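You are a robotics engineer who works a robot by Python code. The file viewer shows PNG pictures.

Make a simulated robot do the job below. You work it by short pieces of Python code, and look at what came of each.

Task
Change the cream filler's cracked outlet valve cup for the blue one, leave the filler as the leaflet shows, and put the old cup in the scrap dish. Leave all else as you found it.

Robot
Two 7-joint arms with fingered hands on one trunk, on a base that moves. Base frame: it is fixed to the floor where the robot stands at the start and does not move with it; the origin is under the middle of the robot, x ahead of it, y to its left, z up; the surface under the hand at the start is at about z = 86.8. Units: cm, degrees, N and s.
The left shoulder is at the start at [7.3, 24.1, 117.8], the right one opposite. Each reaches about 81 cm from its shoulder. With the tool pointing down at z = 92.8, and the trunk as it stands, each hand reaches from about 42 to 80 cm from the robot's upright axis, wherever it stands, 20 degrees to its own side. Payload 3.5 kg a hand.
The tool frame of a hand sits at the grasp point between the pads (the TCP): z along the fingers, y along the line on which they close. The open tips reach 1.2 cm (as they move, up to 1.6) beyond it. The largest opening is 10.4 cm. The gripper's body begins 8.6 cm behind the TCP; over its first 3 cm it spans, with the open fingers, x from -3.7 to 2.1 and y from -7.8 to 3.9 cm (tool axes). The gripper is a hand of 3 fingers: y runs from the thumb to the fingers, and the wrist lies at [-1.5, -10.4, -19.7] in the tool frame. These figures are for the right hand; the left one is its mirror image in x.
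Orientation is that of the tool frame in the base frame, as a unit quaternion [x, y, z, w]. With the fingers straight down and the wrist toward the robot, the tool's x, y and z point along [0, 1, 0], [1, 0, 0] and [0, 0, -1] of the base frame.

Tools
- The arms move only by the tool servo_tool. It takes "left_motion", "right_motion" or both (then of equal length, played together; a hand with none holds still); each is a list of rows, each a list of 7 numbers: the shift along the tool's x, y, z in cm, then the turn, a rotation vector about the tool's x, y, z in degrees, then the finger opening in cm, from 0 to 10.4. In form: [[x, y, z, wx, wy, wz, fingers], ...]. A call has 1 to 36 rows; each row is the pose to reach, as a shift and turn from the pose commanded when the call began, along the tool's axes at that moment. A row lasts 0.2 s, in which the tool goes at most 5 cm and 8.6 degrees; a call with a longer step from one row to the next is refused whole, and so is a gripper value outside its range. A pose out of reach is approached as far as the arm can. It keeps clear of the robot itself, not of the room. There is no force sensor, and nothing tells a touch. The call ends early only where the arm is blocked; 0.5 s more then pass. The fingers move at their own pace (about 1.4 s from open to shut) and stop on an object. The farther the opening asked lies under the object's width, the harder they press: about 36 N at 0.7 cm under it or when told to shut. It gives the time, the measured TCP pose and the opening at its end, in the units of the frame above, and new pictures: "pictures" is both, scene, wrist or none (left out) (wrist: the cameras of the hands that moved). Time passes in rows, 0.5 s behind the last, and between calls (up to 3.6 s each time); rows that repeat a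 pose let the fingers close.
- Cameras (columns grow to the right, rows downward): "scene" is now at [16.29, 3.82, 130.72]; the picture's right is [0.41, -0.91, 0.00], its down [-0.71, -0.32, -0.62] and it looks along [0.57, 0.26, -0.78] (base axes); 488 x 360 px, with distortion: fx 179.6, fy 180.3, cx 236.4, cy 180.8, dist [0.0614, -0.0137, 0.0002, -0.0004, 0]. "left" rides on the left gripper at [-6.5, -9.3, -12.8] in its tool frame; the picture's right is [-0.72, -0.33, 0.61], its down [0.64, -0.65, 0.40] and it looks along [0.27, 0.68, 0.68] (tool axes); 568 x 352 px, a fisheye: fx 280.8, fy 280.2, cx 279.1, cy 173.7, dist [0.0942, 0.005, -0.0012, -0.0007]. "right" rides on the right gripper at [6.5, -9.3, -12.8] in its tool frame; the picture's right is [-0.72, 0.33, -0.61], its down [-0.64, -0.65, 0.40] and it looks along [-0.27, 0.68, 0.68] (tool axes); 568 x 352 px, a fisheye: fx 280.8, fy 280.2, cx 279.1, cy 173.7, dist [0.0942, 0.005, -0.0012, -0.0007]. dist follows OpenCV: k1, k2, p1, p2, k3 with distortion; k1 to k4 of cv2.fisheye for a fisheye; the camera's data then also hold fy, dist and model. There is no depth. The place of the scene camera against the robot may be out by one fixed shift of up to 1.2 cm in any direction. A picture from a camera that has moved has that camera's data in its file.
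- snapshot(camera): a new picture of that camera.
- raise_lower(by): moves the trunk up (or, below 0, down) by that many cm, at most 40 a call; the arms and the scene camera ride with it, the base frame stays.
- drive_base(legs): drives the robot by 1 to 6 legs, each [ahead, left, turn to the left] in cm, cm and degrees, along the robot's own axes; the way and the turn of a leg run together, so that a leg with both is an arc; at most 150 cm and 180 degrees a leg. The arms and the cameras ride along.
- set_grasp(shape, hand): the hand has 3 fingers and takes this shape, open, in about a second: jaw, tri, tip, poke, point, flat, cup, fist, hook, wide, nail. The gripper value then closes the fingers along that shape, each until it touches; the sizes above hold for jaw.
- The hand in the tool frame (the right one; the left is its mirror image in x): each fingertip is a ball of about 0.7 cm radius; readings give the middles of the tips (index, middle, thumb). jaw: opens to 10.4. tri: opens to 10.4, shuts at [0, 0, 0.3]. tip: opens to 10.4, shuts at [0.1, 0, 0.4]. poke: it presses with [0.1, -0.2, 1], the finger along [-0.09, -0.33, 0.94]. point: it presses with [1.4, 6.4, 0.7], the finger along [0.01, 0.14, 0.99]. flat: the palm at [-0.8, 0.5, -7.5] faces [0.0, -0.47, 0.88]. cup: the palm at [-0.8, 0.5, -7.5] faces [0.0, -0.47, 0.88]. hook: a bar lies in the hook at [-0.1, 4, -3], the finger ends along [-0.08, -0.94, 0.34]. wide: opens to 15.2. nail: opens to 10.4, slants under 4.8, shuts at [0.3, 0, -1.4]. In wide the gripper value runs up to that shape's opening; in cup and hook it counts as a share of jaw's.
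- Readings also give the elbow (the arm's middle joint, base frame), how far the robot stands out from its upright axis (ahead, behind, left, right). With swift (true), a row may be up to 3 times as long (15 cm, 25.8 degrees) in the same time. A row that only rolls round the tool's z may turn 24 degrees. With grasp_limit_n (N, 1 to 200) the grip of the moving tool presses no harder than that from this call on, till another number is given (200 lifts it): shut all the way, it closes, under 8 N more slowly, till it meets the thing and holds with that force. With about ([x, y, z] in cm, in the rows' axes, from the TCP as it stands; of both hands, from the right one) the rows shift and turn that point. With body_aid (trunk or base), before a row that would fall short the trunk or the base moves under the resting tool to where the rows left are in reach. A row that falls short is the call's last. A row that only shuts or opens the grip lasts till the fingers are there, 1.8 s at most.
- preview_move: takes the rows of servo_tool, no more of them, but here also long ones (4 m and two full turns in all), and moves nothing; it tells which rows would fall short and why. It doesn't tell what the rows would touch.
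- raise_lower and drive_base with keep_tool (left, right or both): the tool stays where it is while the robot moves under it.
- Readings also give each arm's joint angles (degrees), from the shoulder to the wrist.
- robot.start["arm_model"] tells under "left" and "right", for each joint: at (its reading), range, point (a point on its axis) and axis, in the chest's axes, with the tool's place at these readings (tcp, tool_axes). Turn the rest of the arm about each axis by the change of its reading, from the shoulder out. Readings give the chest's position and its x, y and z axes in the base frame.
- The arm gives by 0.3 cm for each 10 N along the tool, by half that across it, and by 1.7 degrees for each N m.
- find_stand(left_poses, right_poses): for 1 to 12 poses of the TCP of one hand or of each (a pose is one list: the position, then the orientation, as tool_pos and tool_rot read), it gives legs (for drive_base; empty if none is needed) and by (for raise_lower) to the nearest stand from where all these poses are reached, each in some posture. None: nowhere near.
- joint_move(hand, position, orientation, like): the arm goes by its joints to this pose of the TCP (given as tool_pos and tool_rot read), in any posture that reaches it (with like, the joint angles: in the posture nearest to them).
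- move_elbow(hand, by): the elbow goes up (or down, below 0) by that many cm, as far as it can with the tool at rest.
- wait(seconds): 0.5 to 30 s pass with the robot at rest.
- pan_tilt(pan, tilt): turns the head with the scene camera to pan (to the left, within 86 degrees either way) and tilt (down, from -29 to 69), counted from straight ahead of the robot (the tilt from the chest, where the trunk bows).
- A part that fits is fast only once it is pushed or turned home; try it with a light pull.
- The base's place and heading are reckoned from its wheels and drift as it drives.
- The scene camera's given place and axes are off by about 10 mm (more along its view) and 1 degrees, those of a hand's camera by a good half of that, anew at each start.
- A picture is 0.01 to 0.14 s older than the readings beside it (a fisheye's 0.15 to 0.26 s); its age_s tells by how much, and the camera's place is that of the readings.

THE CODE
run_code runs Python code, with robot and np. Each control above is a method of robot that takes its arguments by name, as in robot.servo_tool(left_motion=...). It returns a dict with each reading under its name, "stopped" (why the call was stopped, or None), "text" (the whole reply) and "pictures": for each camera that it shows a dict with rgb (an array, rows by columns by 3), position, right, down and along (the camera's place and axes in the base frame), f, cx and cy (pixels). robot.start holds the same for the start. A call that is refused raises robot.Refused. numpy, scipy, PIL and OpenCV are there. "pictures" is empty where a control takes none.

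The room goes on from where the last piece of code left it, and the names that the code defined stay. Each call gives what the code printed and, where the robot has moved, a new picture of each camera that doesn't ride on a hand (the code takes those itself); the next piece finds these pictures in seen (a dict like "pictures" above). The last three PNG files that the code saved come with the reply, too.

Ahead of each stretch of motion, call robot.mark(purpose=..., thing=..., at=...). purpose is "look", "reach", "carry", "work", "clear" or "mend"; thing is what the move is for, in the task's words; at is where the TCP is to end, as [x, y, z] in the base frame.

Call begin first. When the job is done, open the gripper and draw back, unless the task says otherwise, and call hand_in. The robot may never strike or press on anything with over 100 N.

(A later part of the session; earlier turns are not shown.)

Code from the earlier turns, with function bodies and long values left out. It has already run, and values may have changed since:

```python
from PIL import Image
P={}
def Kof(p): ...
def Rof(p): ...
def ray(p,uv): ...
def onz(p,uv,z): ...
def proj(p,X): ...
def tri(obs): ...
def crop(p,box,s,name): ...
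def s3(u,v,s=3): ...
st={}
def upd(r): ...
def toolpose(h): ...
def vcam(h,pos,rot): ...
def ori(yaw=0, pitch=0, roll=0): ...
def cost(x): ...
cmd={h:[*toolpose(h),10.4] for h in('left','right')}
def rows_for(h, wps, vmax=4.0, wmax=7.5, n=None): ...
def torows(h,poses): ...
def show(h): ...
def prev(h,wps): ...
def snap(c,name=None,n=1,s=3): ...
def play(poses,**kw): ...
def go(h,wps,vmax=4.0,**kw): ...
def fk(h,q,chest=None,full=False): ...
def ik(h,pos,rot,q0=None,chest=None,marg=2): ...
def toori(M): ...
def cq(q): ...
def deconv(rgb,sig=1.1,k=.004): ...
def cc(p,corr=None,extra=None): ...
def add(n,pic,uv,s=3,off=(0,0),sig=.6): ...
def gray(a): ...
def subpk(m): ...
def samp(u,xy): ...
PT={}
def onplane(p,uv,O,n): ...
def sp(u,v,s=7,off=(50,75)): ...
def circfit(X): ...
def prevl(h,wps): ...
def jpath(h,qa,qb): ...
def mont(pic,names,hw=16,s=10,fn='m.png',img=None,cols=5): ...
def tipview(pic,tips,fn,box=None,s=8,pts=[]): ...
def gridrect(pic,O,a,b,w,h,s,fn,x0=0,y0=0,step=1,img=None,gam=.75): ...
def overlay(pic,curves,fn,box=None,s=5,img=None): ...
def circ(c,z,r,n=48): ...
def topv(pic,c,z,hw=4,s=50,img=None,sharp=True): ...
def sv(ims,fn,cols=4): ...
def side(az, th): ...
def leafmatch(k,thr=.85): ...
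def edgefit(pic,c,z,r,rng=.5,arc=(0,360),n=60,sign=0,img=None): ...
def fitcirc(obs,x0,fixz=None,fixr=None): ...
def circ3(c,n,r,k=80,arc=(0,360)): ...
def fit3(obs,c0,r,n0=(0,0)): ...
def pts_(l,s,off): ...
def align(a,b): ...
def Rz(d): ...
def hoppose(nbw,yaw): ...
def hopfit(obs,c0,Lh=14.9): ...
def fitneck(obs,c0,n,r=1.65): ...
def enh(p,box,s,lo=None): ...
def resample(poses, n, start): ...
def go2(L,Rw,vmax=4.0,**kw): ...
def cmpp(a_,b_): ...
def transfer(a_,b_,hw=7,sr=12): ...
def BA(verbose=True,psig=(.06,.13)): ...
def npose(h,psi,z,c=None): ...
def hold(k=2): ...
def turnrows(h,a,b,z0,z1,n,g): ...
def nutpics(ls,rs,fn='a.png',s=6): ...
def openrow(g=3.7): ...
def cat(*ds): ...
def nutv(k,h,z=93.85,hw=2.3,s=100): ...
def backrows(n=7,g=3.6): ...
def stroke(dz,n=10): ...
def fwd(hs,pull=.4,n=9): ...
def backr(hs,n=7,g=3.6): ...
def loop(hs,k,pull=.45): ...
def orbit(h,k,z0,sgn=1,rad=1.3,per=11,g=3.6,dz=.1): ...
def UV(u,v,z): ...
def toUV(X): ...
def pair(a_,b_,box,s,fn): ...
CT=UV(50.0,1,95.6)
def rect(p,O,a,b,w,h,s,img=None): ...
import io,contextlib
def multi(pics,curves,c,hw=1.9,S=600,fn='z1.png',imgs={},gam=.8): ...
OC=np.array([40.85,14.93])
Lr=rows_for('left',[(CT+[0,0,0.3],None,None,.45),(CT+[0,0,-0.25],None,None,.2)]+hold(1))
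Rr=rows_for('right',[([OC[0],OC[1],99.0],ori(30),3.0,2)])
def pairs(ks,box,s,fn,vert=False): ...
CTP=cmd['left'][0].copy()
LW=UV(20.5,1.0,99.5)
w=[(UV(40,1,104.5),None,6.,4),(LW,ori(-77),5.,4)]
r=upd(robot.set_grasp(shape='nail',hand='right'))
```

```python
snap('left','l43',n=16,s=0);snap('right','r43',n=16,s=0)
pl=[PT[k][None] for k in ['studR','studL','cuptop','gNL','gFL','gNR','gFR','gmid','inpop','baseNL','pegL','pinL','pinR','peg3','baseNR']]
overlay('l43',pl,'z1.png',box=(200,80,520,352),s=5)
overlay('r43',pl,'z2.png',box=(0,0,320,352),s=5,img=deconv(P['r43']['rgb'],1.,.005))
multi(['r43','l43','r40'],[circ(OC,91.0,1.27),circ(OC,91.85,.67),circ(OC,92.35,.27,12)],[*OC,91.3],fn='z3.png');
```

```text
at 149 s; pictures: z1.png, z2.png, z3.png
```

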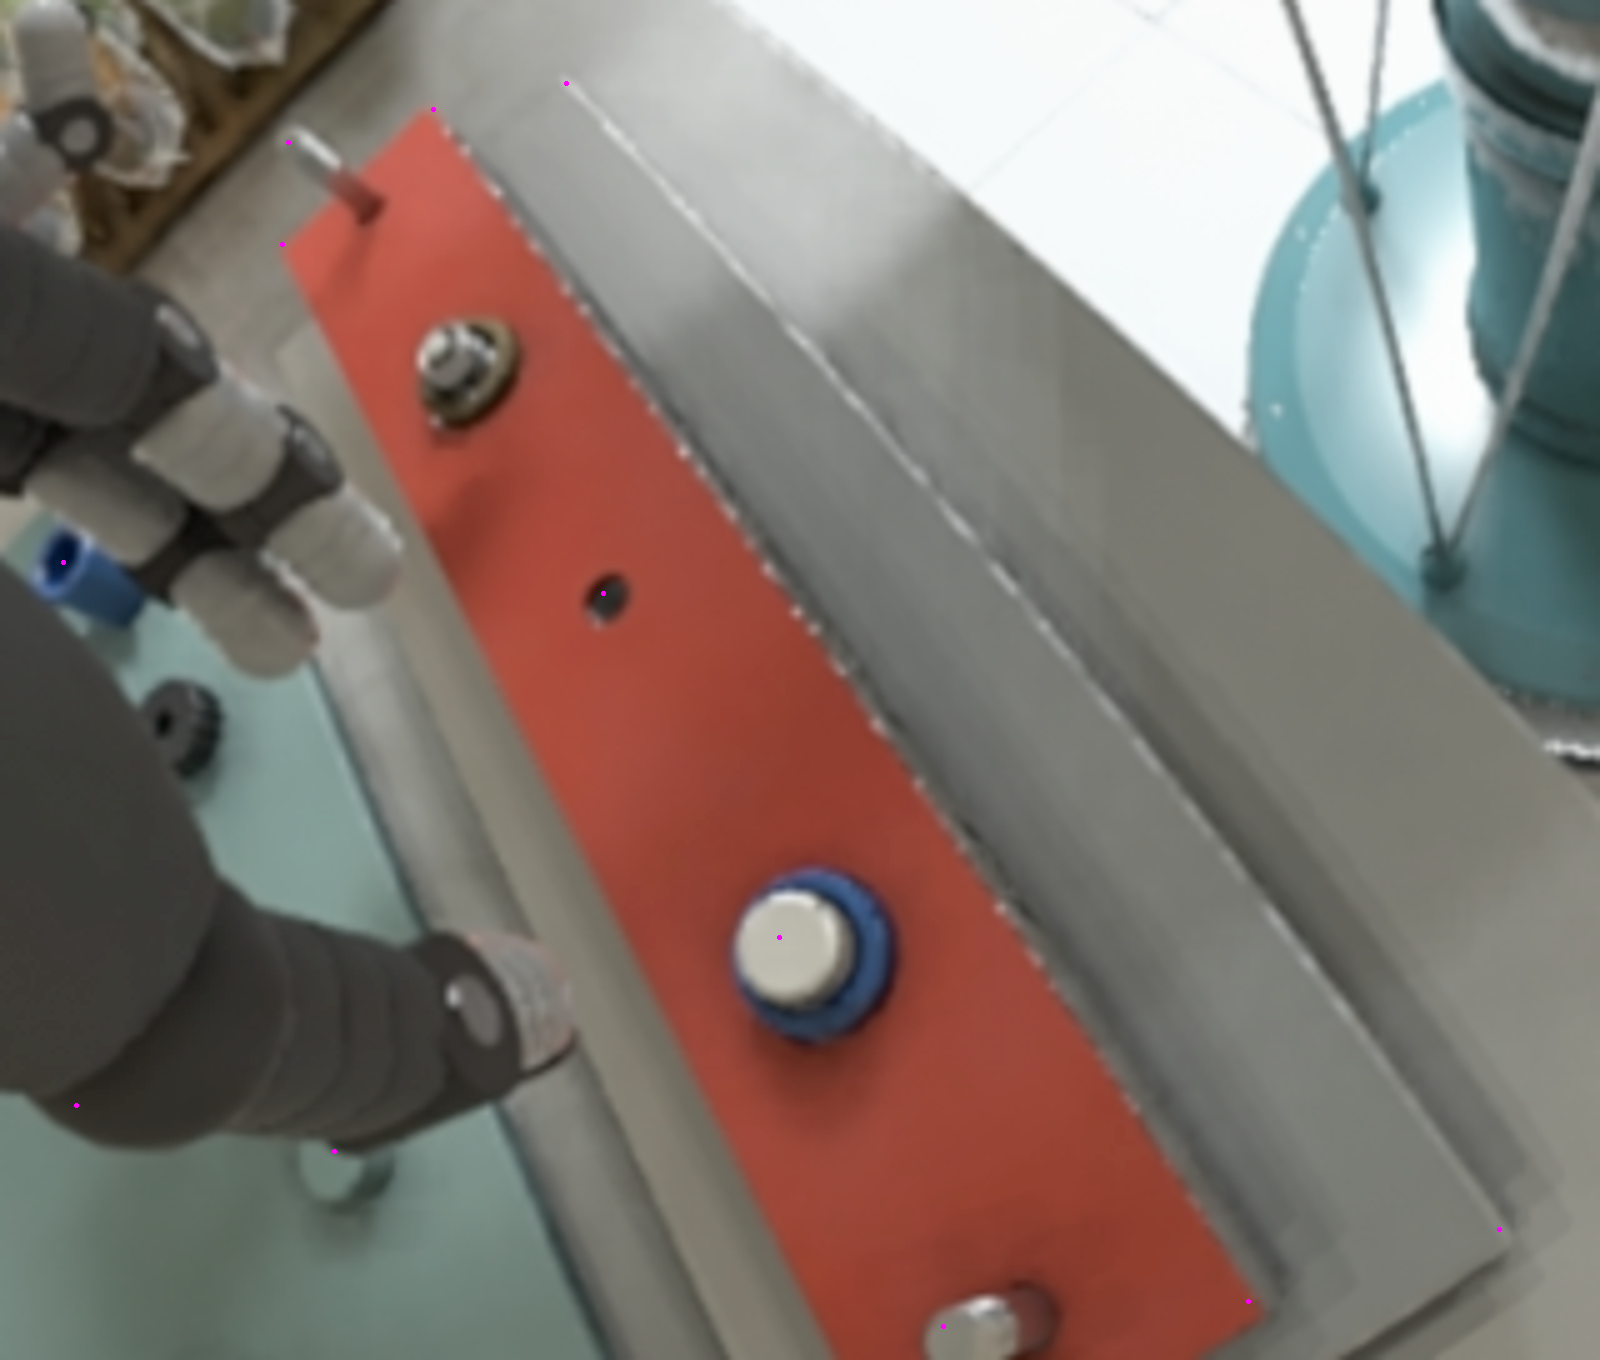

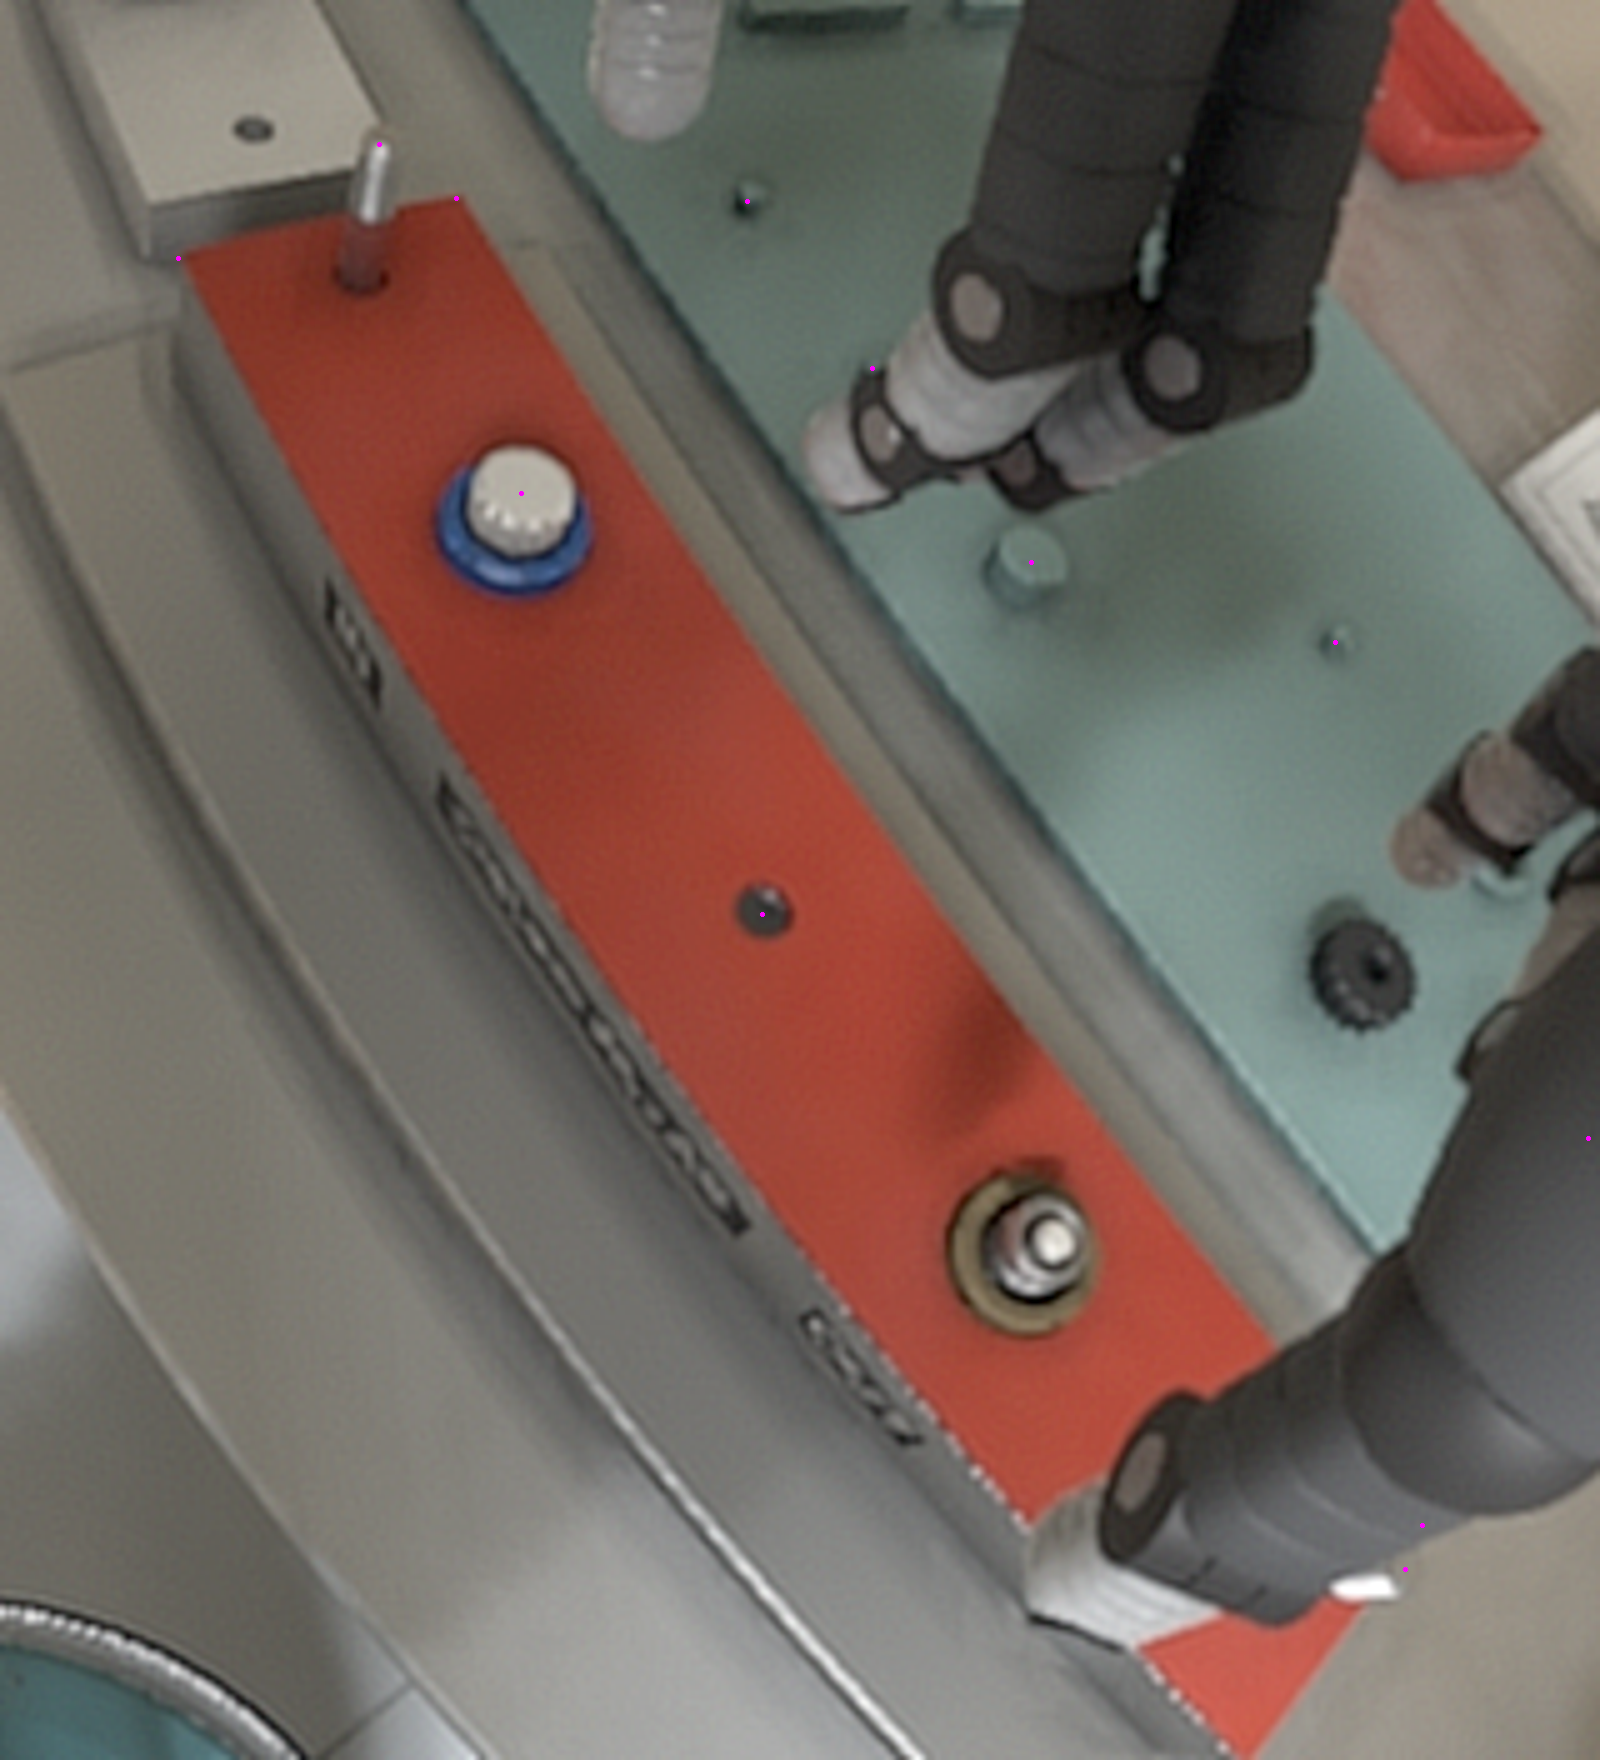

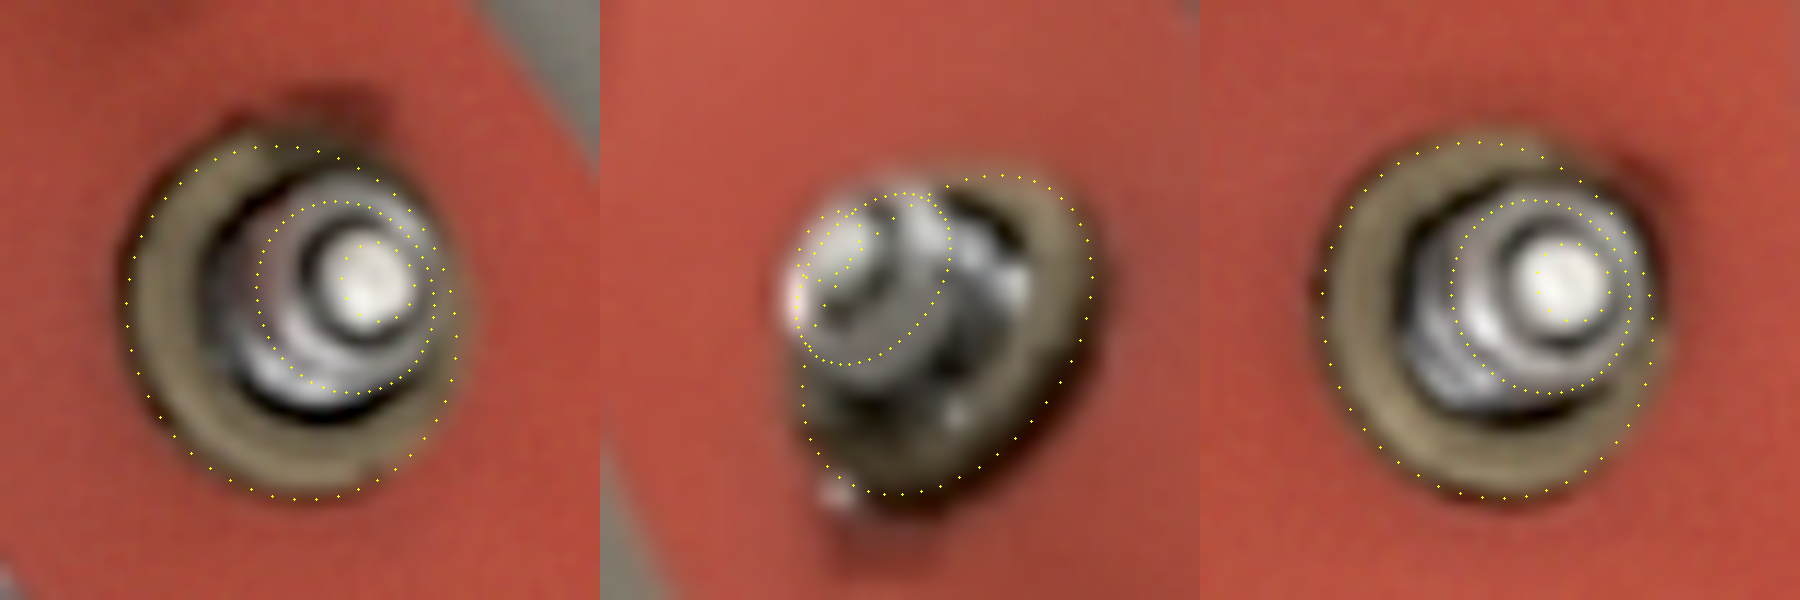

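```python
def panel2px(k,c,uv,hw=1.9,S=600):
    p=cc(k);u=proj(p,c);d=np.linalg.norm(np.array(c)-p['position']);w=int(np.ceil(hw/d*p['f']*1.1))
    return np.array(uv)/(S/(2*w))-.5+[int(u[0])-w,int(u[1])-w]
c=[*OC,91.3]
for k,uv in [('r43',(365,277)),('l43',(235,250)),('r40',(360,280))]: add('stem',k,panel2px(k,c,uv),0,(0,0),.35)
for n,uv in dict(gNR=(432,106),gFR=(281,245),gNL=(1264,1312),gmid=(607,598),inpop=(786,943),studL=(950,1335),studR=(290,142),cuptop=(63,556),baseNL=(1508,1240),baseNR=(565,80)).items(): add(n,'l43',uv,5,(200,80),.5)
for n,uv in dict(gNL=(183,253),gFL=(462,195),gmid=(764,910),inpop=(524,488),studL=(380,139),peg3=(1033,558),pinR=(1340,638)).items(): add(n,'r43',uv,5,(0,0),.5)
def BAq(keys):
    with contextlib.redirect_stdout(io.StringIO()) as f: BA()
    for l in f.getvalue().splitlines():
        if l.startswith(('cost',)+tuple(keys)): print(l)
BAq(['r4','l4','s4','g','stem','inpop','stud','cuptop'])
SP=PT['stem'][:2]
a=multi(['r43','l43','r40'],[circ(OC,91.0,1.3),circ(OC,91.0,.9),circ(SP,91.9,.78),circ(SP,PT['stem'][2],.33,12)],[*OC,91.3],fn=None)
IN=PT['inpop'][:2]
b=multi(['r43','l43','l40'],[circ(IN,91.0,1.3),circ(IN,91.0,.9),circ(IN,PT['inpop'][2]-.05,.85)],[*IN,91.3],fn=None)
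Image.fromarray(np.vstack([a,b])).save('z1.png')
```

```text
cost 106.39875290379862 928
l40 rms 0.24 [-0.01  0.01 -0.   -0.01 -0.07 -0.04] []
l43 rms 0.32 [-0.01 -0.01  0.07  0.   -0.02  0.02] []
r40 rms 0.25 [ 0.01 -0.02 -0.01  0.02  0.1   0.05] []
r43 rms 0.24 [ 0.01  0.02 -0.   -0.05 -0.08 -0.1 ] []
s40 rms 0.28 [-0.    0.01 -0.   -0.04 -0.02  0.02] []
cuptop [56.17 11.01 89.72] [0.09 0.07 0.14]
studR [42.49  7.94 94.15] [0.06 0.06 0.12]
studL [36.1  35.66 94.13] [0.05 0.05 0.11]
gNL [33.04 36.63 90.73] [0.06 0.06 0.12]
gFL [38.5  37.88 90.75] [0.06 0.08 0.13]
gmid [39.31 21.82 90.87] [0.05 0.05 0.13]
stem [40.79 14.96 92.3 ] [0.06 0.05 0.13]
inpop [37.51 29.64 92.07] [0.05 0.05 0.12]
gNR [40.02  5.82 90.83] [0.1  0.15 0.16]
gFR [45.38  7.15 91.13] [0.11 0.16 0.17]
at 149 s; pictures: z1.png
```

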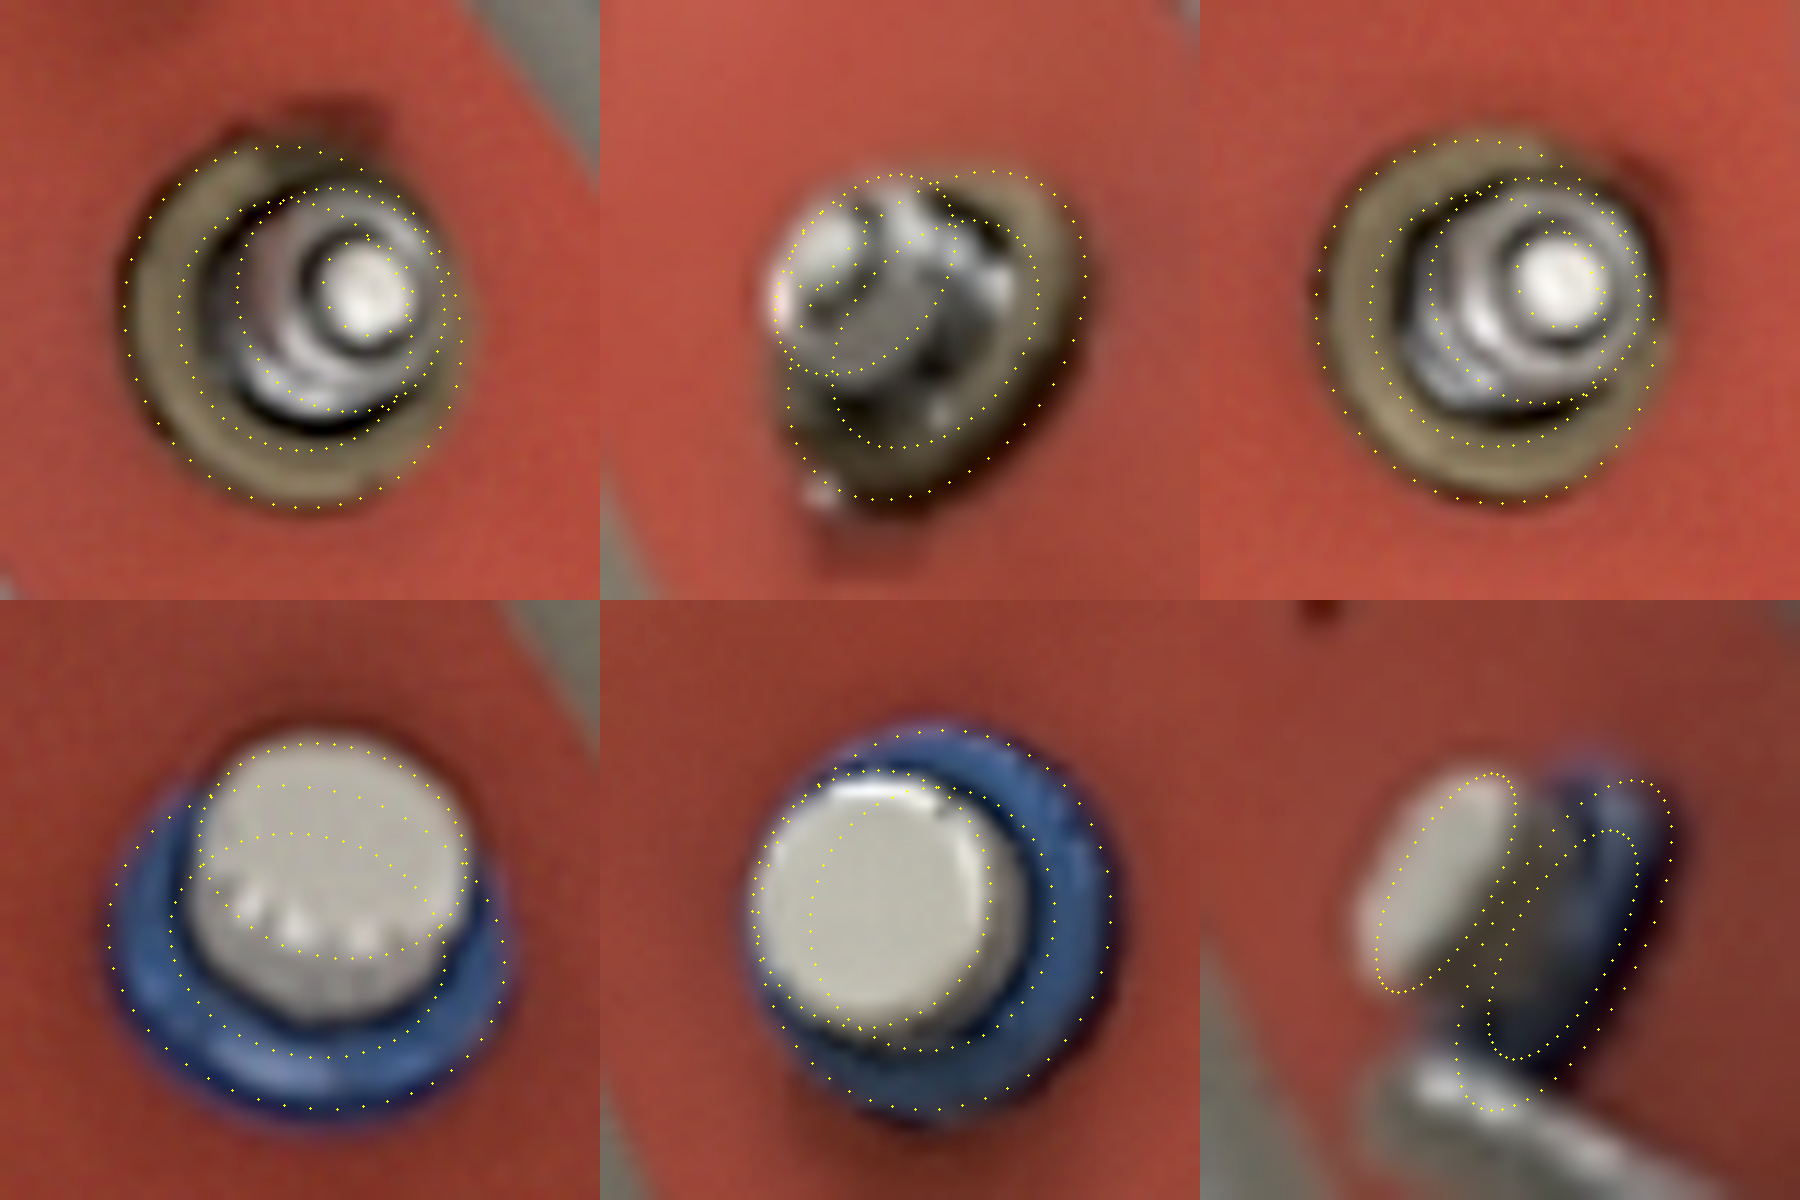

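```python
SP=PT['stem'][:2].copy();R30=ori(30)
tp=np.array([*SP,93.7])-R30.apply([.3,0,0])
robot.mark(purpose='reach',thing='outlet poppet with its spring',at=list(map(float,tp)))
r=go('right',[(tp+[0,0,3],None,5.,1),(tp,None,1.4,.8)]+hold(3),grasp_limit_n=5)
print(st['right_fingertips'],st['right_opening'])
snap('left','l44',n=12,s=0);snap('right','r44',n=12,s=0)
def tips(h):
    p,r_=toolpose(h);return p+r_.apply(st[h+'_fingertips'])
T=tips('right');print(T)
overlay('l44',[t[None] for t in T]+[PT['stem'][None]],'z1.png',box=(220,70,340,190),s=10)
overlay('r44',[t[None] for t in T]+[PT['stem'][None]],'z2.png',box=(200,160,320,290),s=9,img=deconv(P['r44']['rgb'],1.,.005));
```

```text
right pos [40.96 14.67 93.69] err [ 0.02 -0.03 -0.01] rerr [ 0.06  0.1  -0.  ] open 1.42 J [94.4, -3.2, -93.7, 101.9, 48.5, -79.1, 79.8]
[[0.27, 1.42, -1.4], [-0.92, -0.36, -4.71], [0.24, -1.54, -1.48]] 1.42
[[42.06 15.61 95.09]
 [41.12 13.69 98.4 ]
 [39.51 14.11 95.17]]
at 152 s; pictures: scene, z1.png, z2.png
```

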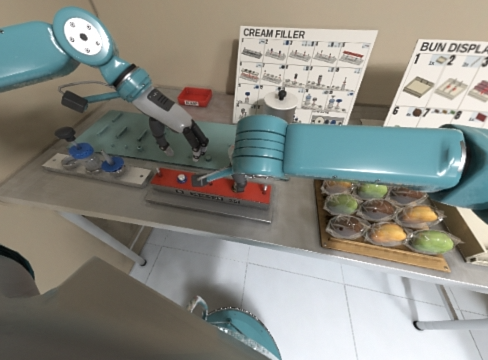

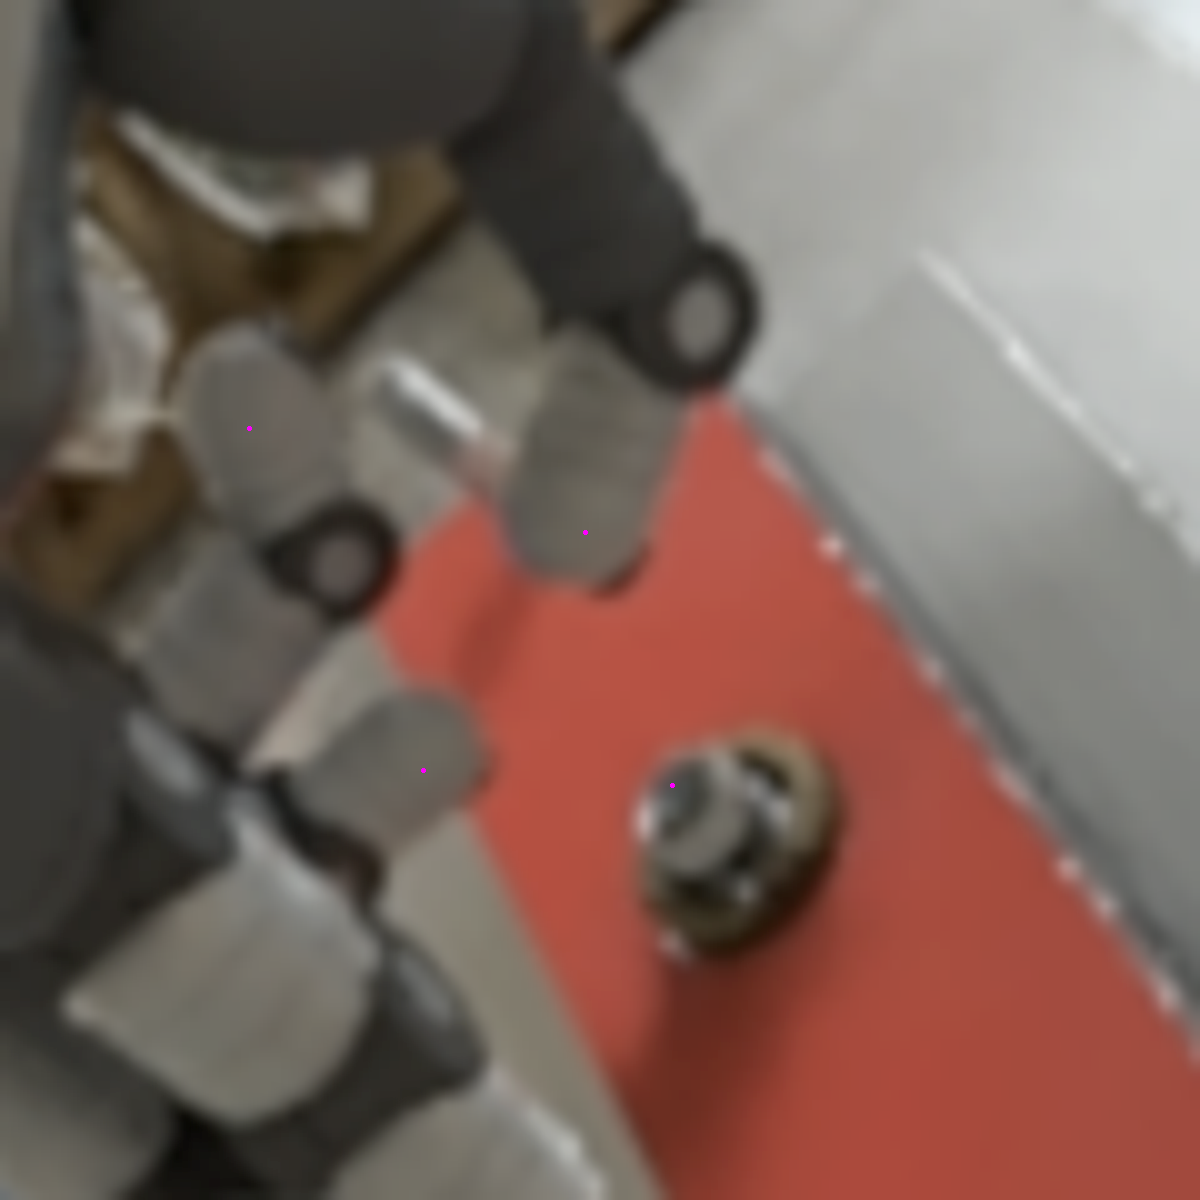

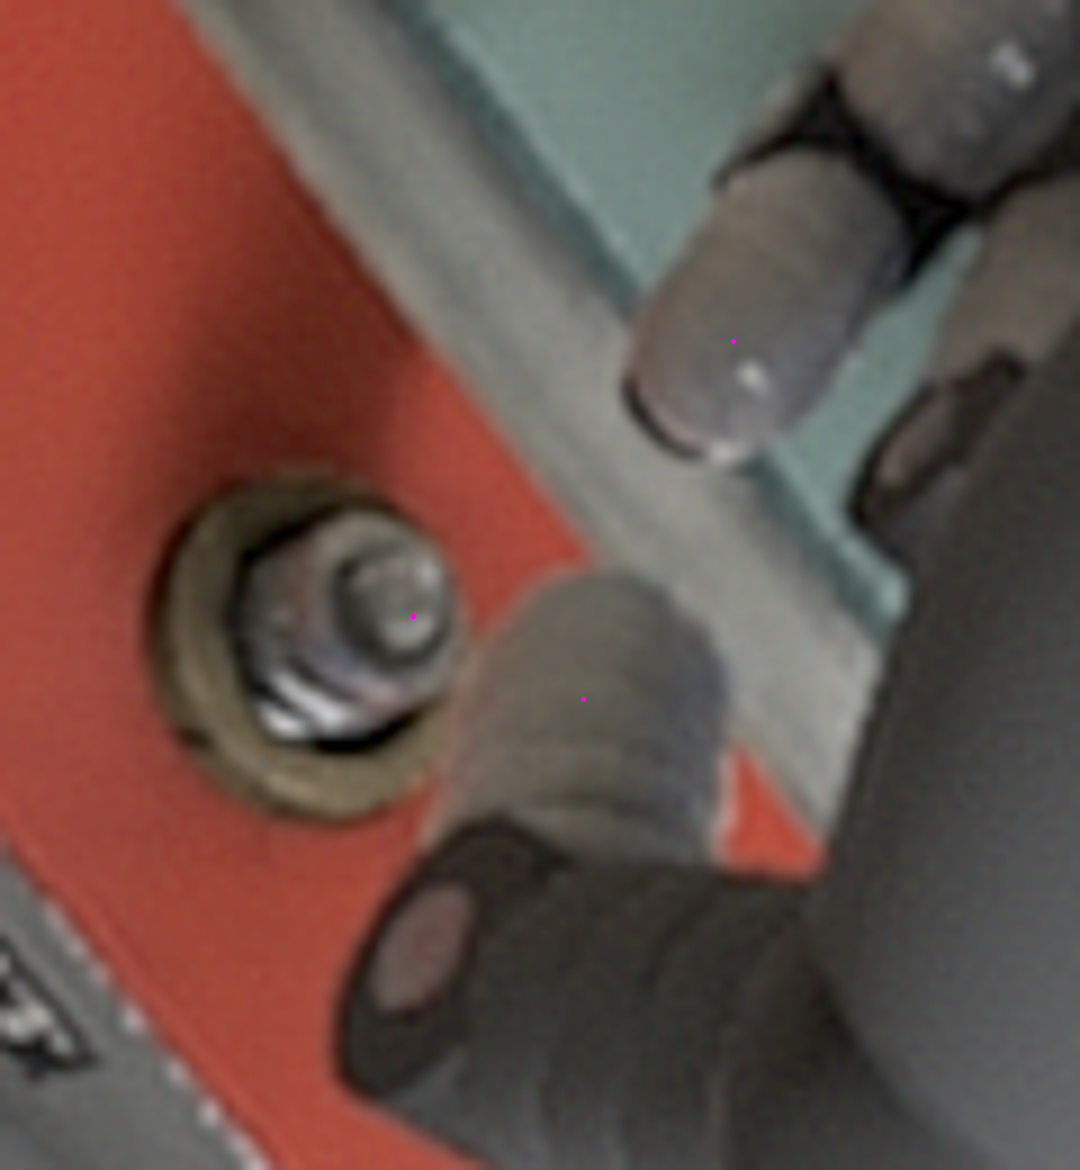

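```python
def pp(uv,s,off): return np.array(s3(uv[0],uv[1],s))+off
L_=cc('l44');R_=cc('r44');o={}
for n,a,b in [('stem',(675,787),(395,598)),('index',(425,752),(712,375)),('thumb',(578,515),(600,685))]:
    X,e=tri([(L_,pp(a,10,(220,70))),(R_,pp(b,9,(200,160)))]);o[n]=X;print(n,X,e)
m=(o['index']+o['thumb'])/2;print('mid-stem',m-o['stem'],R30.inv().apply(m-o['stem']))
print('reading mid',(T[0]+T[2])/2)
crop(P['l44'],(0,0,568,352),2.5,'z1.png')
```

```text
stem [40.69 15.13 92.4 ] [array([ 0.2, -0. ]), array([ 0.4, -0.1])]
index [41.9  15.46 95.07] [array([0.9, 0.1]), array([ 1.5, -0.5])]
thumb [39.41 14.16 95.46] [array([-0.2, -0. ]), array([-0.4,  0.1])]
mid-stem [-0.03 -0.32  2.86] [-0.26 -0.19 -2.86]
reading mid [40.78 14.86 95.13]
at 152 s; pictures: z1.png
```

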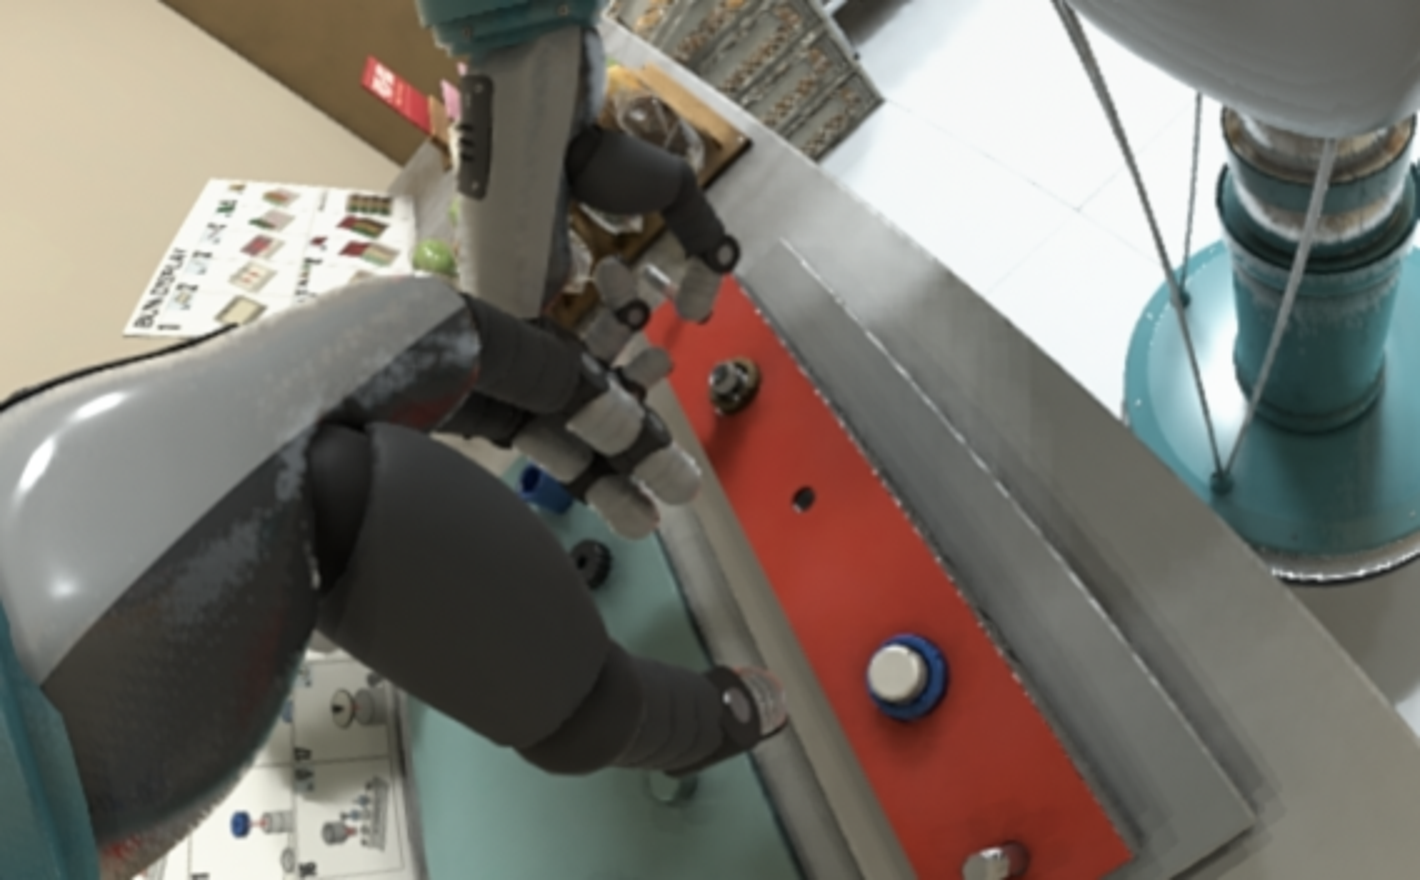

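```python
tp=cmd['right'][0]+[0.02,0.27,0];tp[2]=91.7
r=go('right',[(tp,None,1.4,.7)]+hold(2))
print(st['right_fingertips'],st['right_opening'])
snap('left','l45',n=12,s=0);snap('right','r45',n=12,s=0)
T=tips('right');print(T)
overlay('l45',[t[None] for t in T]+[PT['stem'][None]],'z1.png',box=(250,105,330,185),s=14,img=deconv(P['l45']['rgb'],.6,.02))
overlay('r45',[t[None] for t in T]+[PT['stem'][None]],'z2.png',box=(215,175,305,265),s=12,img=deconv(P['r45']['rgb'],1.,.005));
```

```text
right pos [41.01 14.97 91.58] err [ 0.05  0.   -0.12] rerr [ 0.06  0.1  -0.  ] open 1.42 J [89.3, -3.7, -93.1, 100.7, 44.1, -80.2, 78.1]
[[0.27, 1.42, -1.4], [-0.92, -0.36, -4.71], [0.24, -1.54, -1.48]] 1.42
[[42.11 15.91 92.98]
 [41.17 13.99 96.29]
 [39.56 14.41 93.06]]
at 153 s; pictures: scene, z1.png, z2.png
```

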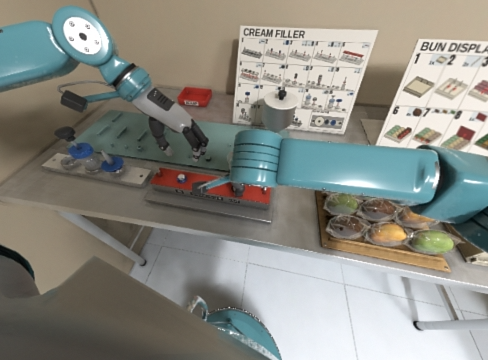

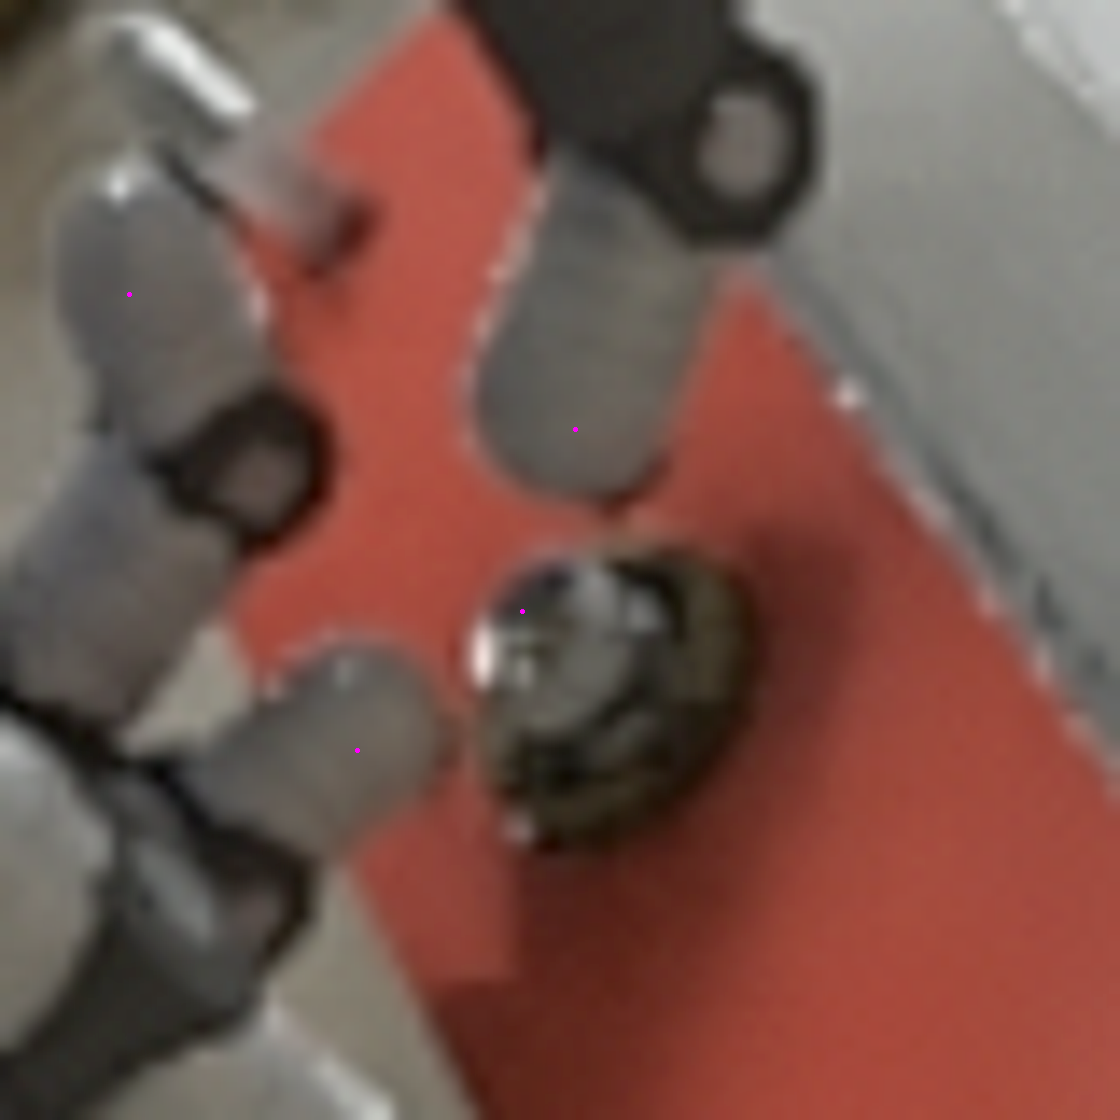

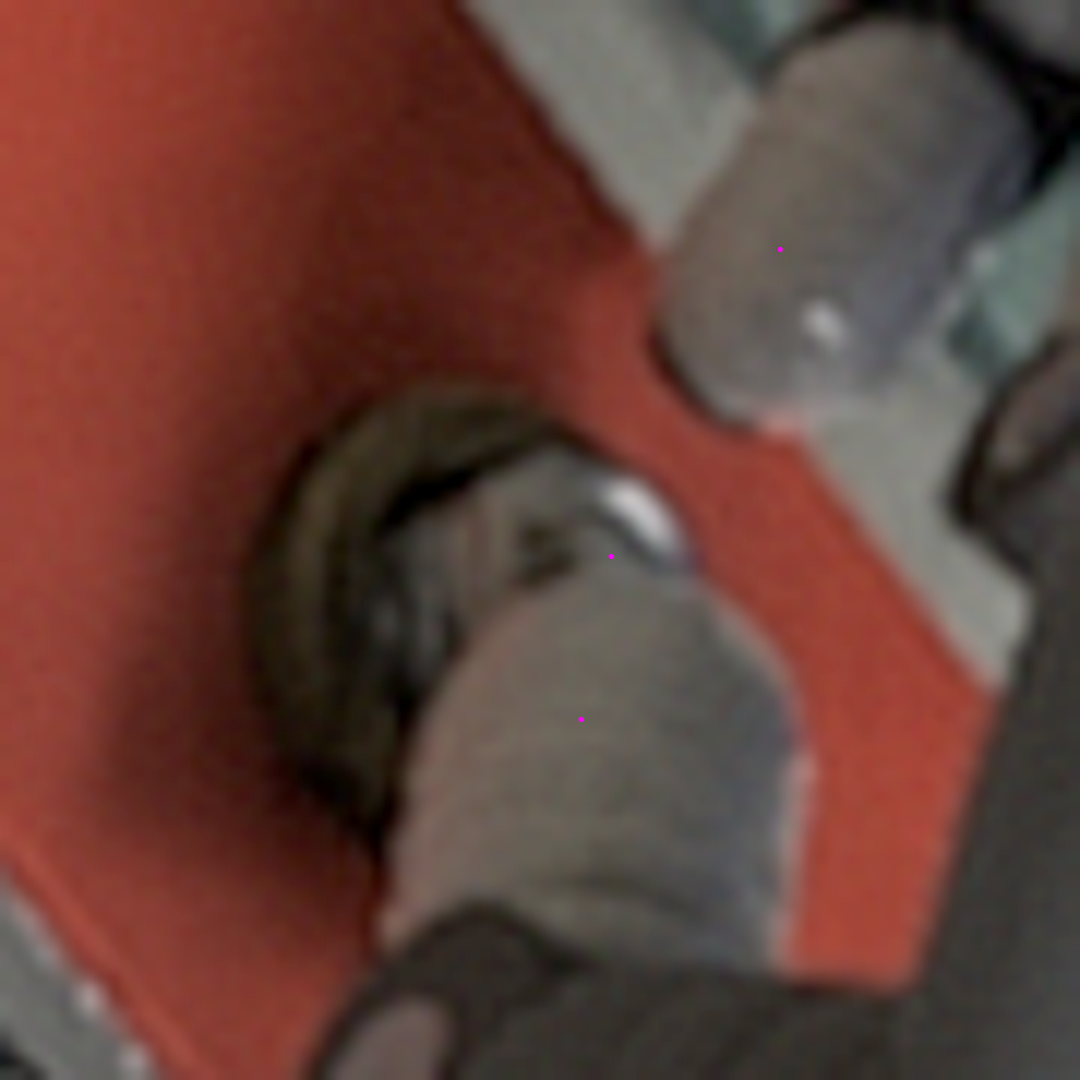

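```python
L_=cc('l45');R_=cc('r45');o={}
for n,a,b in [('stem',(522,612),(615,565)),('index',(358,730),(765,295)),('thumb',(570,405),(605,745))]:
    X,e=tri([(L_,pp(a,14,(250,105))),(R_,pp(b,12,(215,175)))]);o[n]=X;print(n,X,e)
m=(o['index']+o['thumb'])/2;print('mid-stem',m-o['stem'],R30.inv().apply(m-o['stem']))
a=multi(['r45','l45','r44'],[circ(OC,91.05,1.32),circ(SP,91.95,.78),circ(SP,92.3,.33,12)],[*OC,91.3],fn='z1.png')
```

```text
stem [40.83 14.91 92.25] [array([-0., -0.]), array([-0.1,  0. ])]
index [42.03 15.73 92.91] [array([0.6, 0.1]), array([ 1.1, -0.3])]
thumb [39.5  14.27 93.18] [array([-0.1, -0. ]), array([-0.2,  0.1])]
mid-stem [-0.06  0.09  0.79] [ 0.11 -0.01 -0.79]
at 153 s; pictures: z1.png
```

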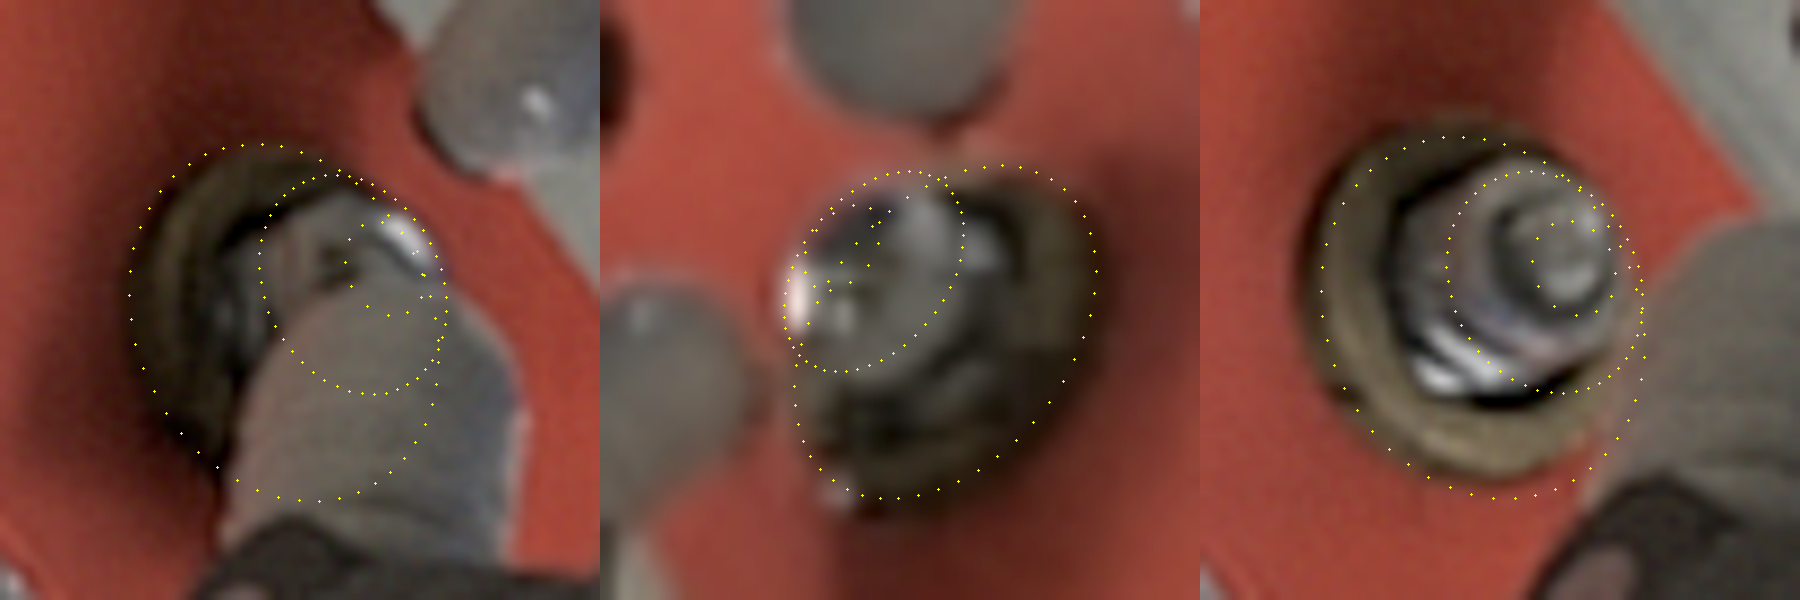

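```python
tp=cmd['right'][0]+[0.03,-0.06,0]
robot.mark(purpose='reach',thing='outlet poppet with its spring',at=[float(tp[0]),float(tp[1]),91.2])
r=go('right',[(tp,None,.7),(tp+[0,0,-.15],None,.7),([tp[0],tp[1],91.2],None,.7,.2),(None,None,.7),(None,None,0.)]+hold(2),grasp_limit_n=6)
print(st['right_fingertips'],st['right_opening'])
snap('left','l46',n=12,s=0);snap('right','r46',n=12,s=0)
T=tips('right');print(T)
def view2(lk,rk,lbox=(250,105,330,185),rbox=(215,175,305,265),fn='z1.png',S=900,cur=[]):
    a=overlay(lk,cur,None,box=lbox,s=S/(lbox[3]-lbox[1]),img=deconv(P[lk]['rgb'],.6,.02))
    b=overlay(rk,cur,None,box=rbox,s=S/(rbox[3]-rbox[1]),img=deconv(P[rk]['rgb'],1.,.005))
    n=min(len(a),len(b));Image.fromarray(np.hstack([a[:n],b[:n]])).save(fn)
view2('l46','r46',cur=[PT['stem'][None]])
```

```text
right pos [40.94 14.84 91.3 ] err [-0.05 -0.07  0.1 ] rerr [ 0.3  -0.17 -0.1 ] open 0.2 J [88.9, -3.5, -93.4, 100.6, 43.5, -79.9, 78.2]
[[0.46, 0.7, -1.39], [-0.82, -0.45, -5.16], [0.36, -0.93, -1.55]] 0.2
[[41.31 15.58 92.69]
 [40.94 13.88 96.46]
 [39.95 14.68 92.85]]
at 156 s; pictures: scene, z1.png
```

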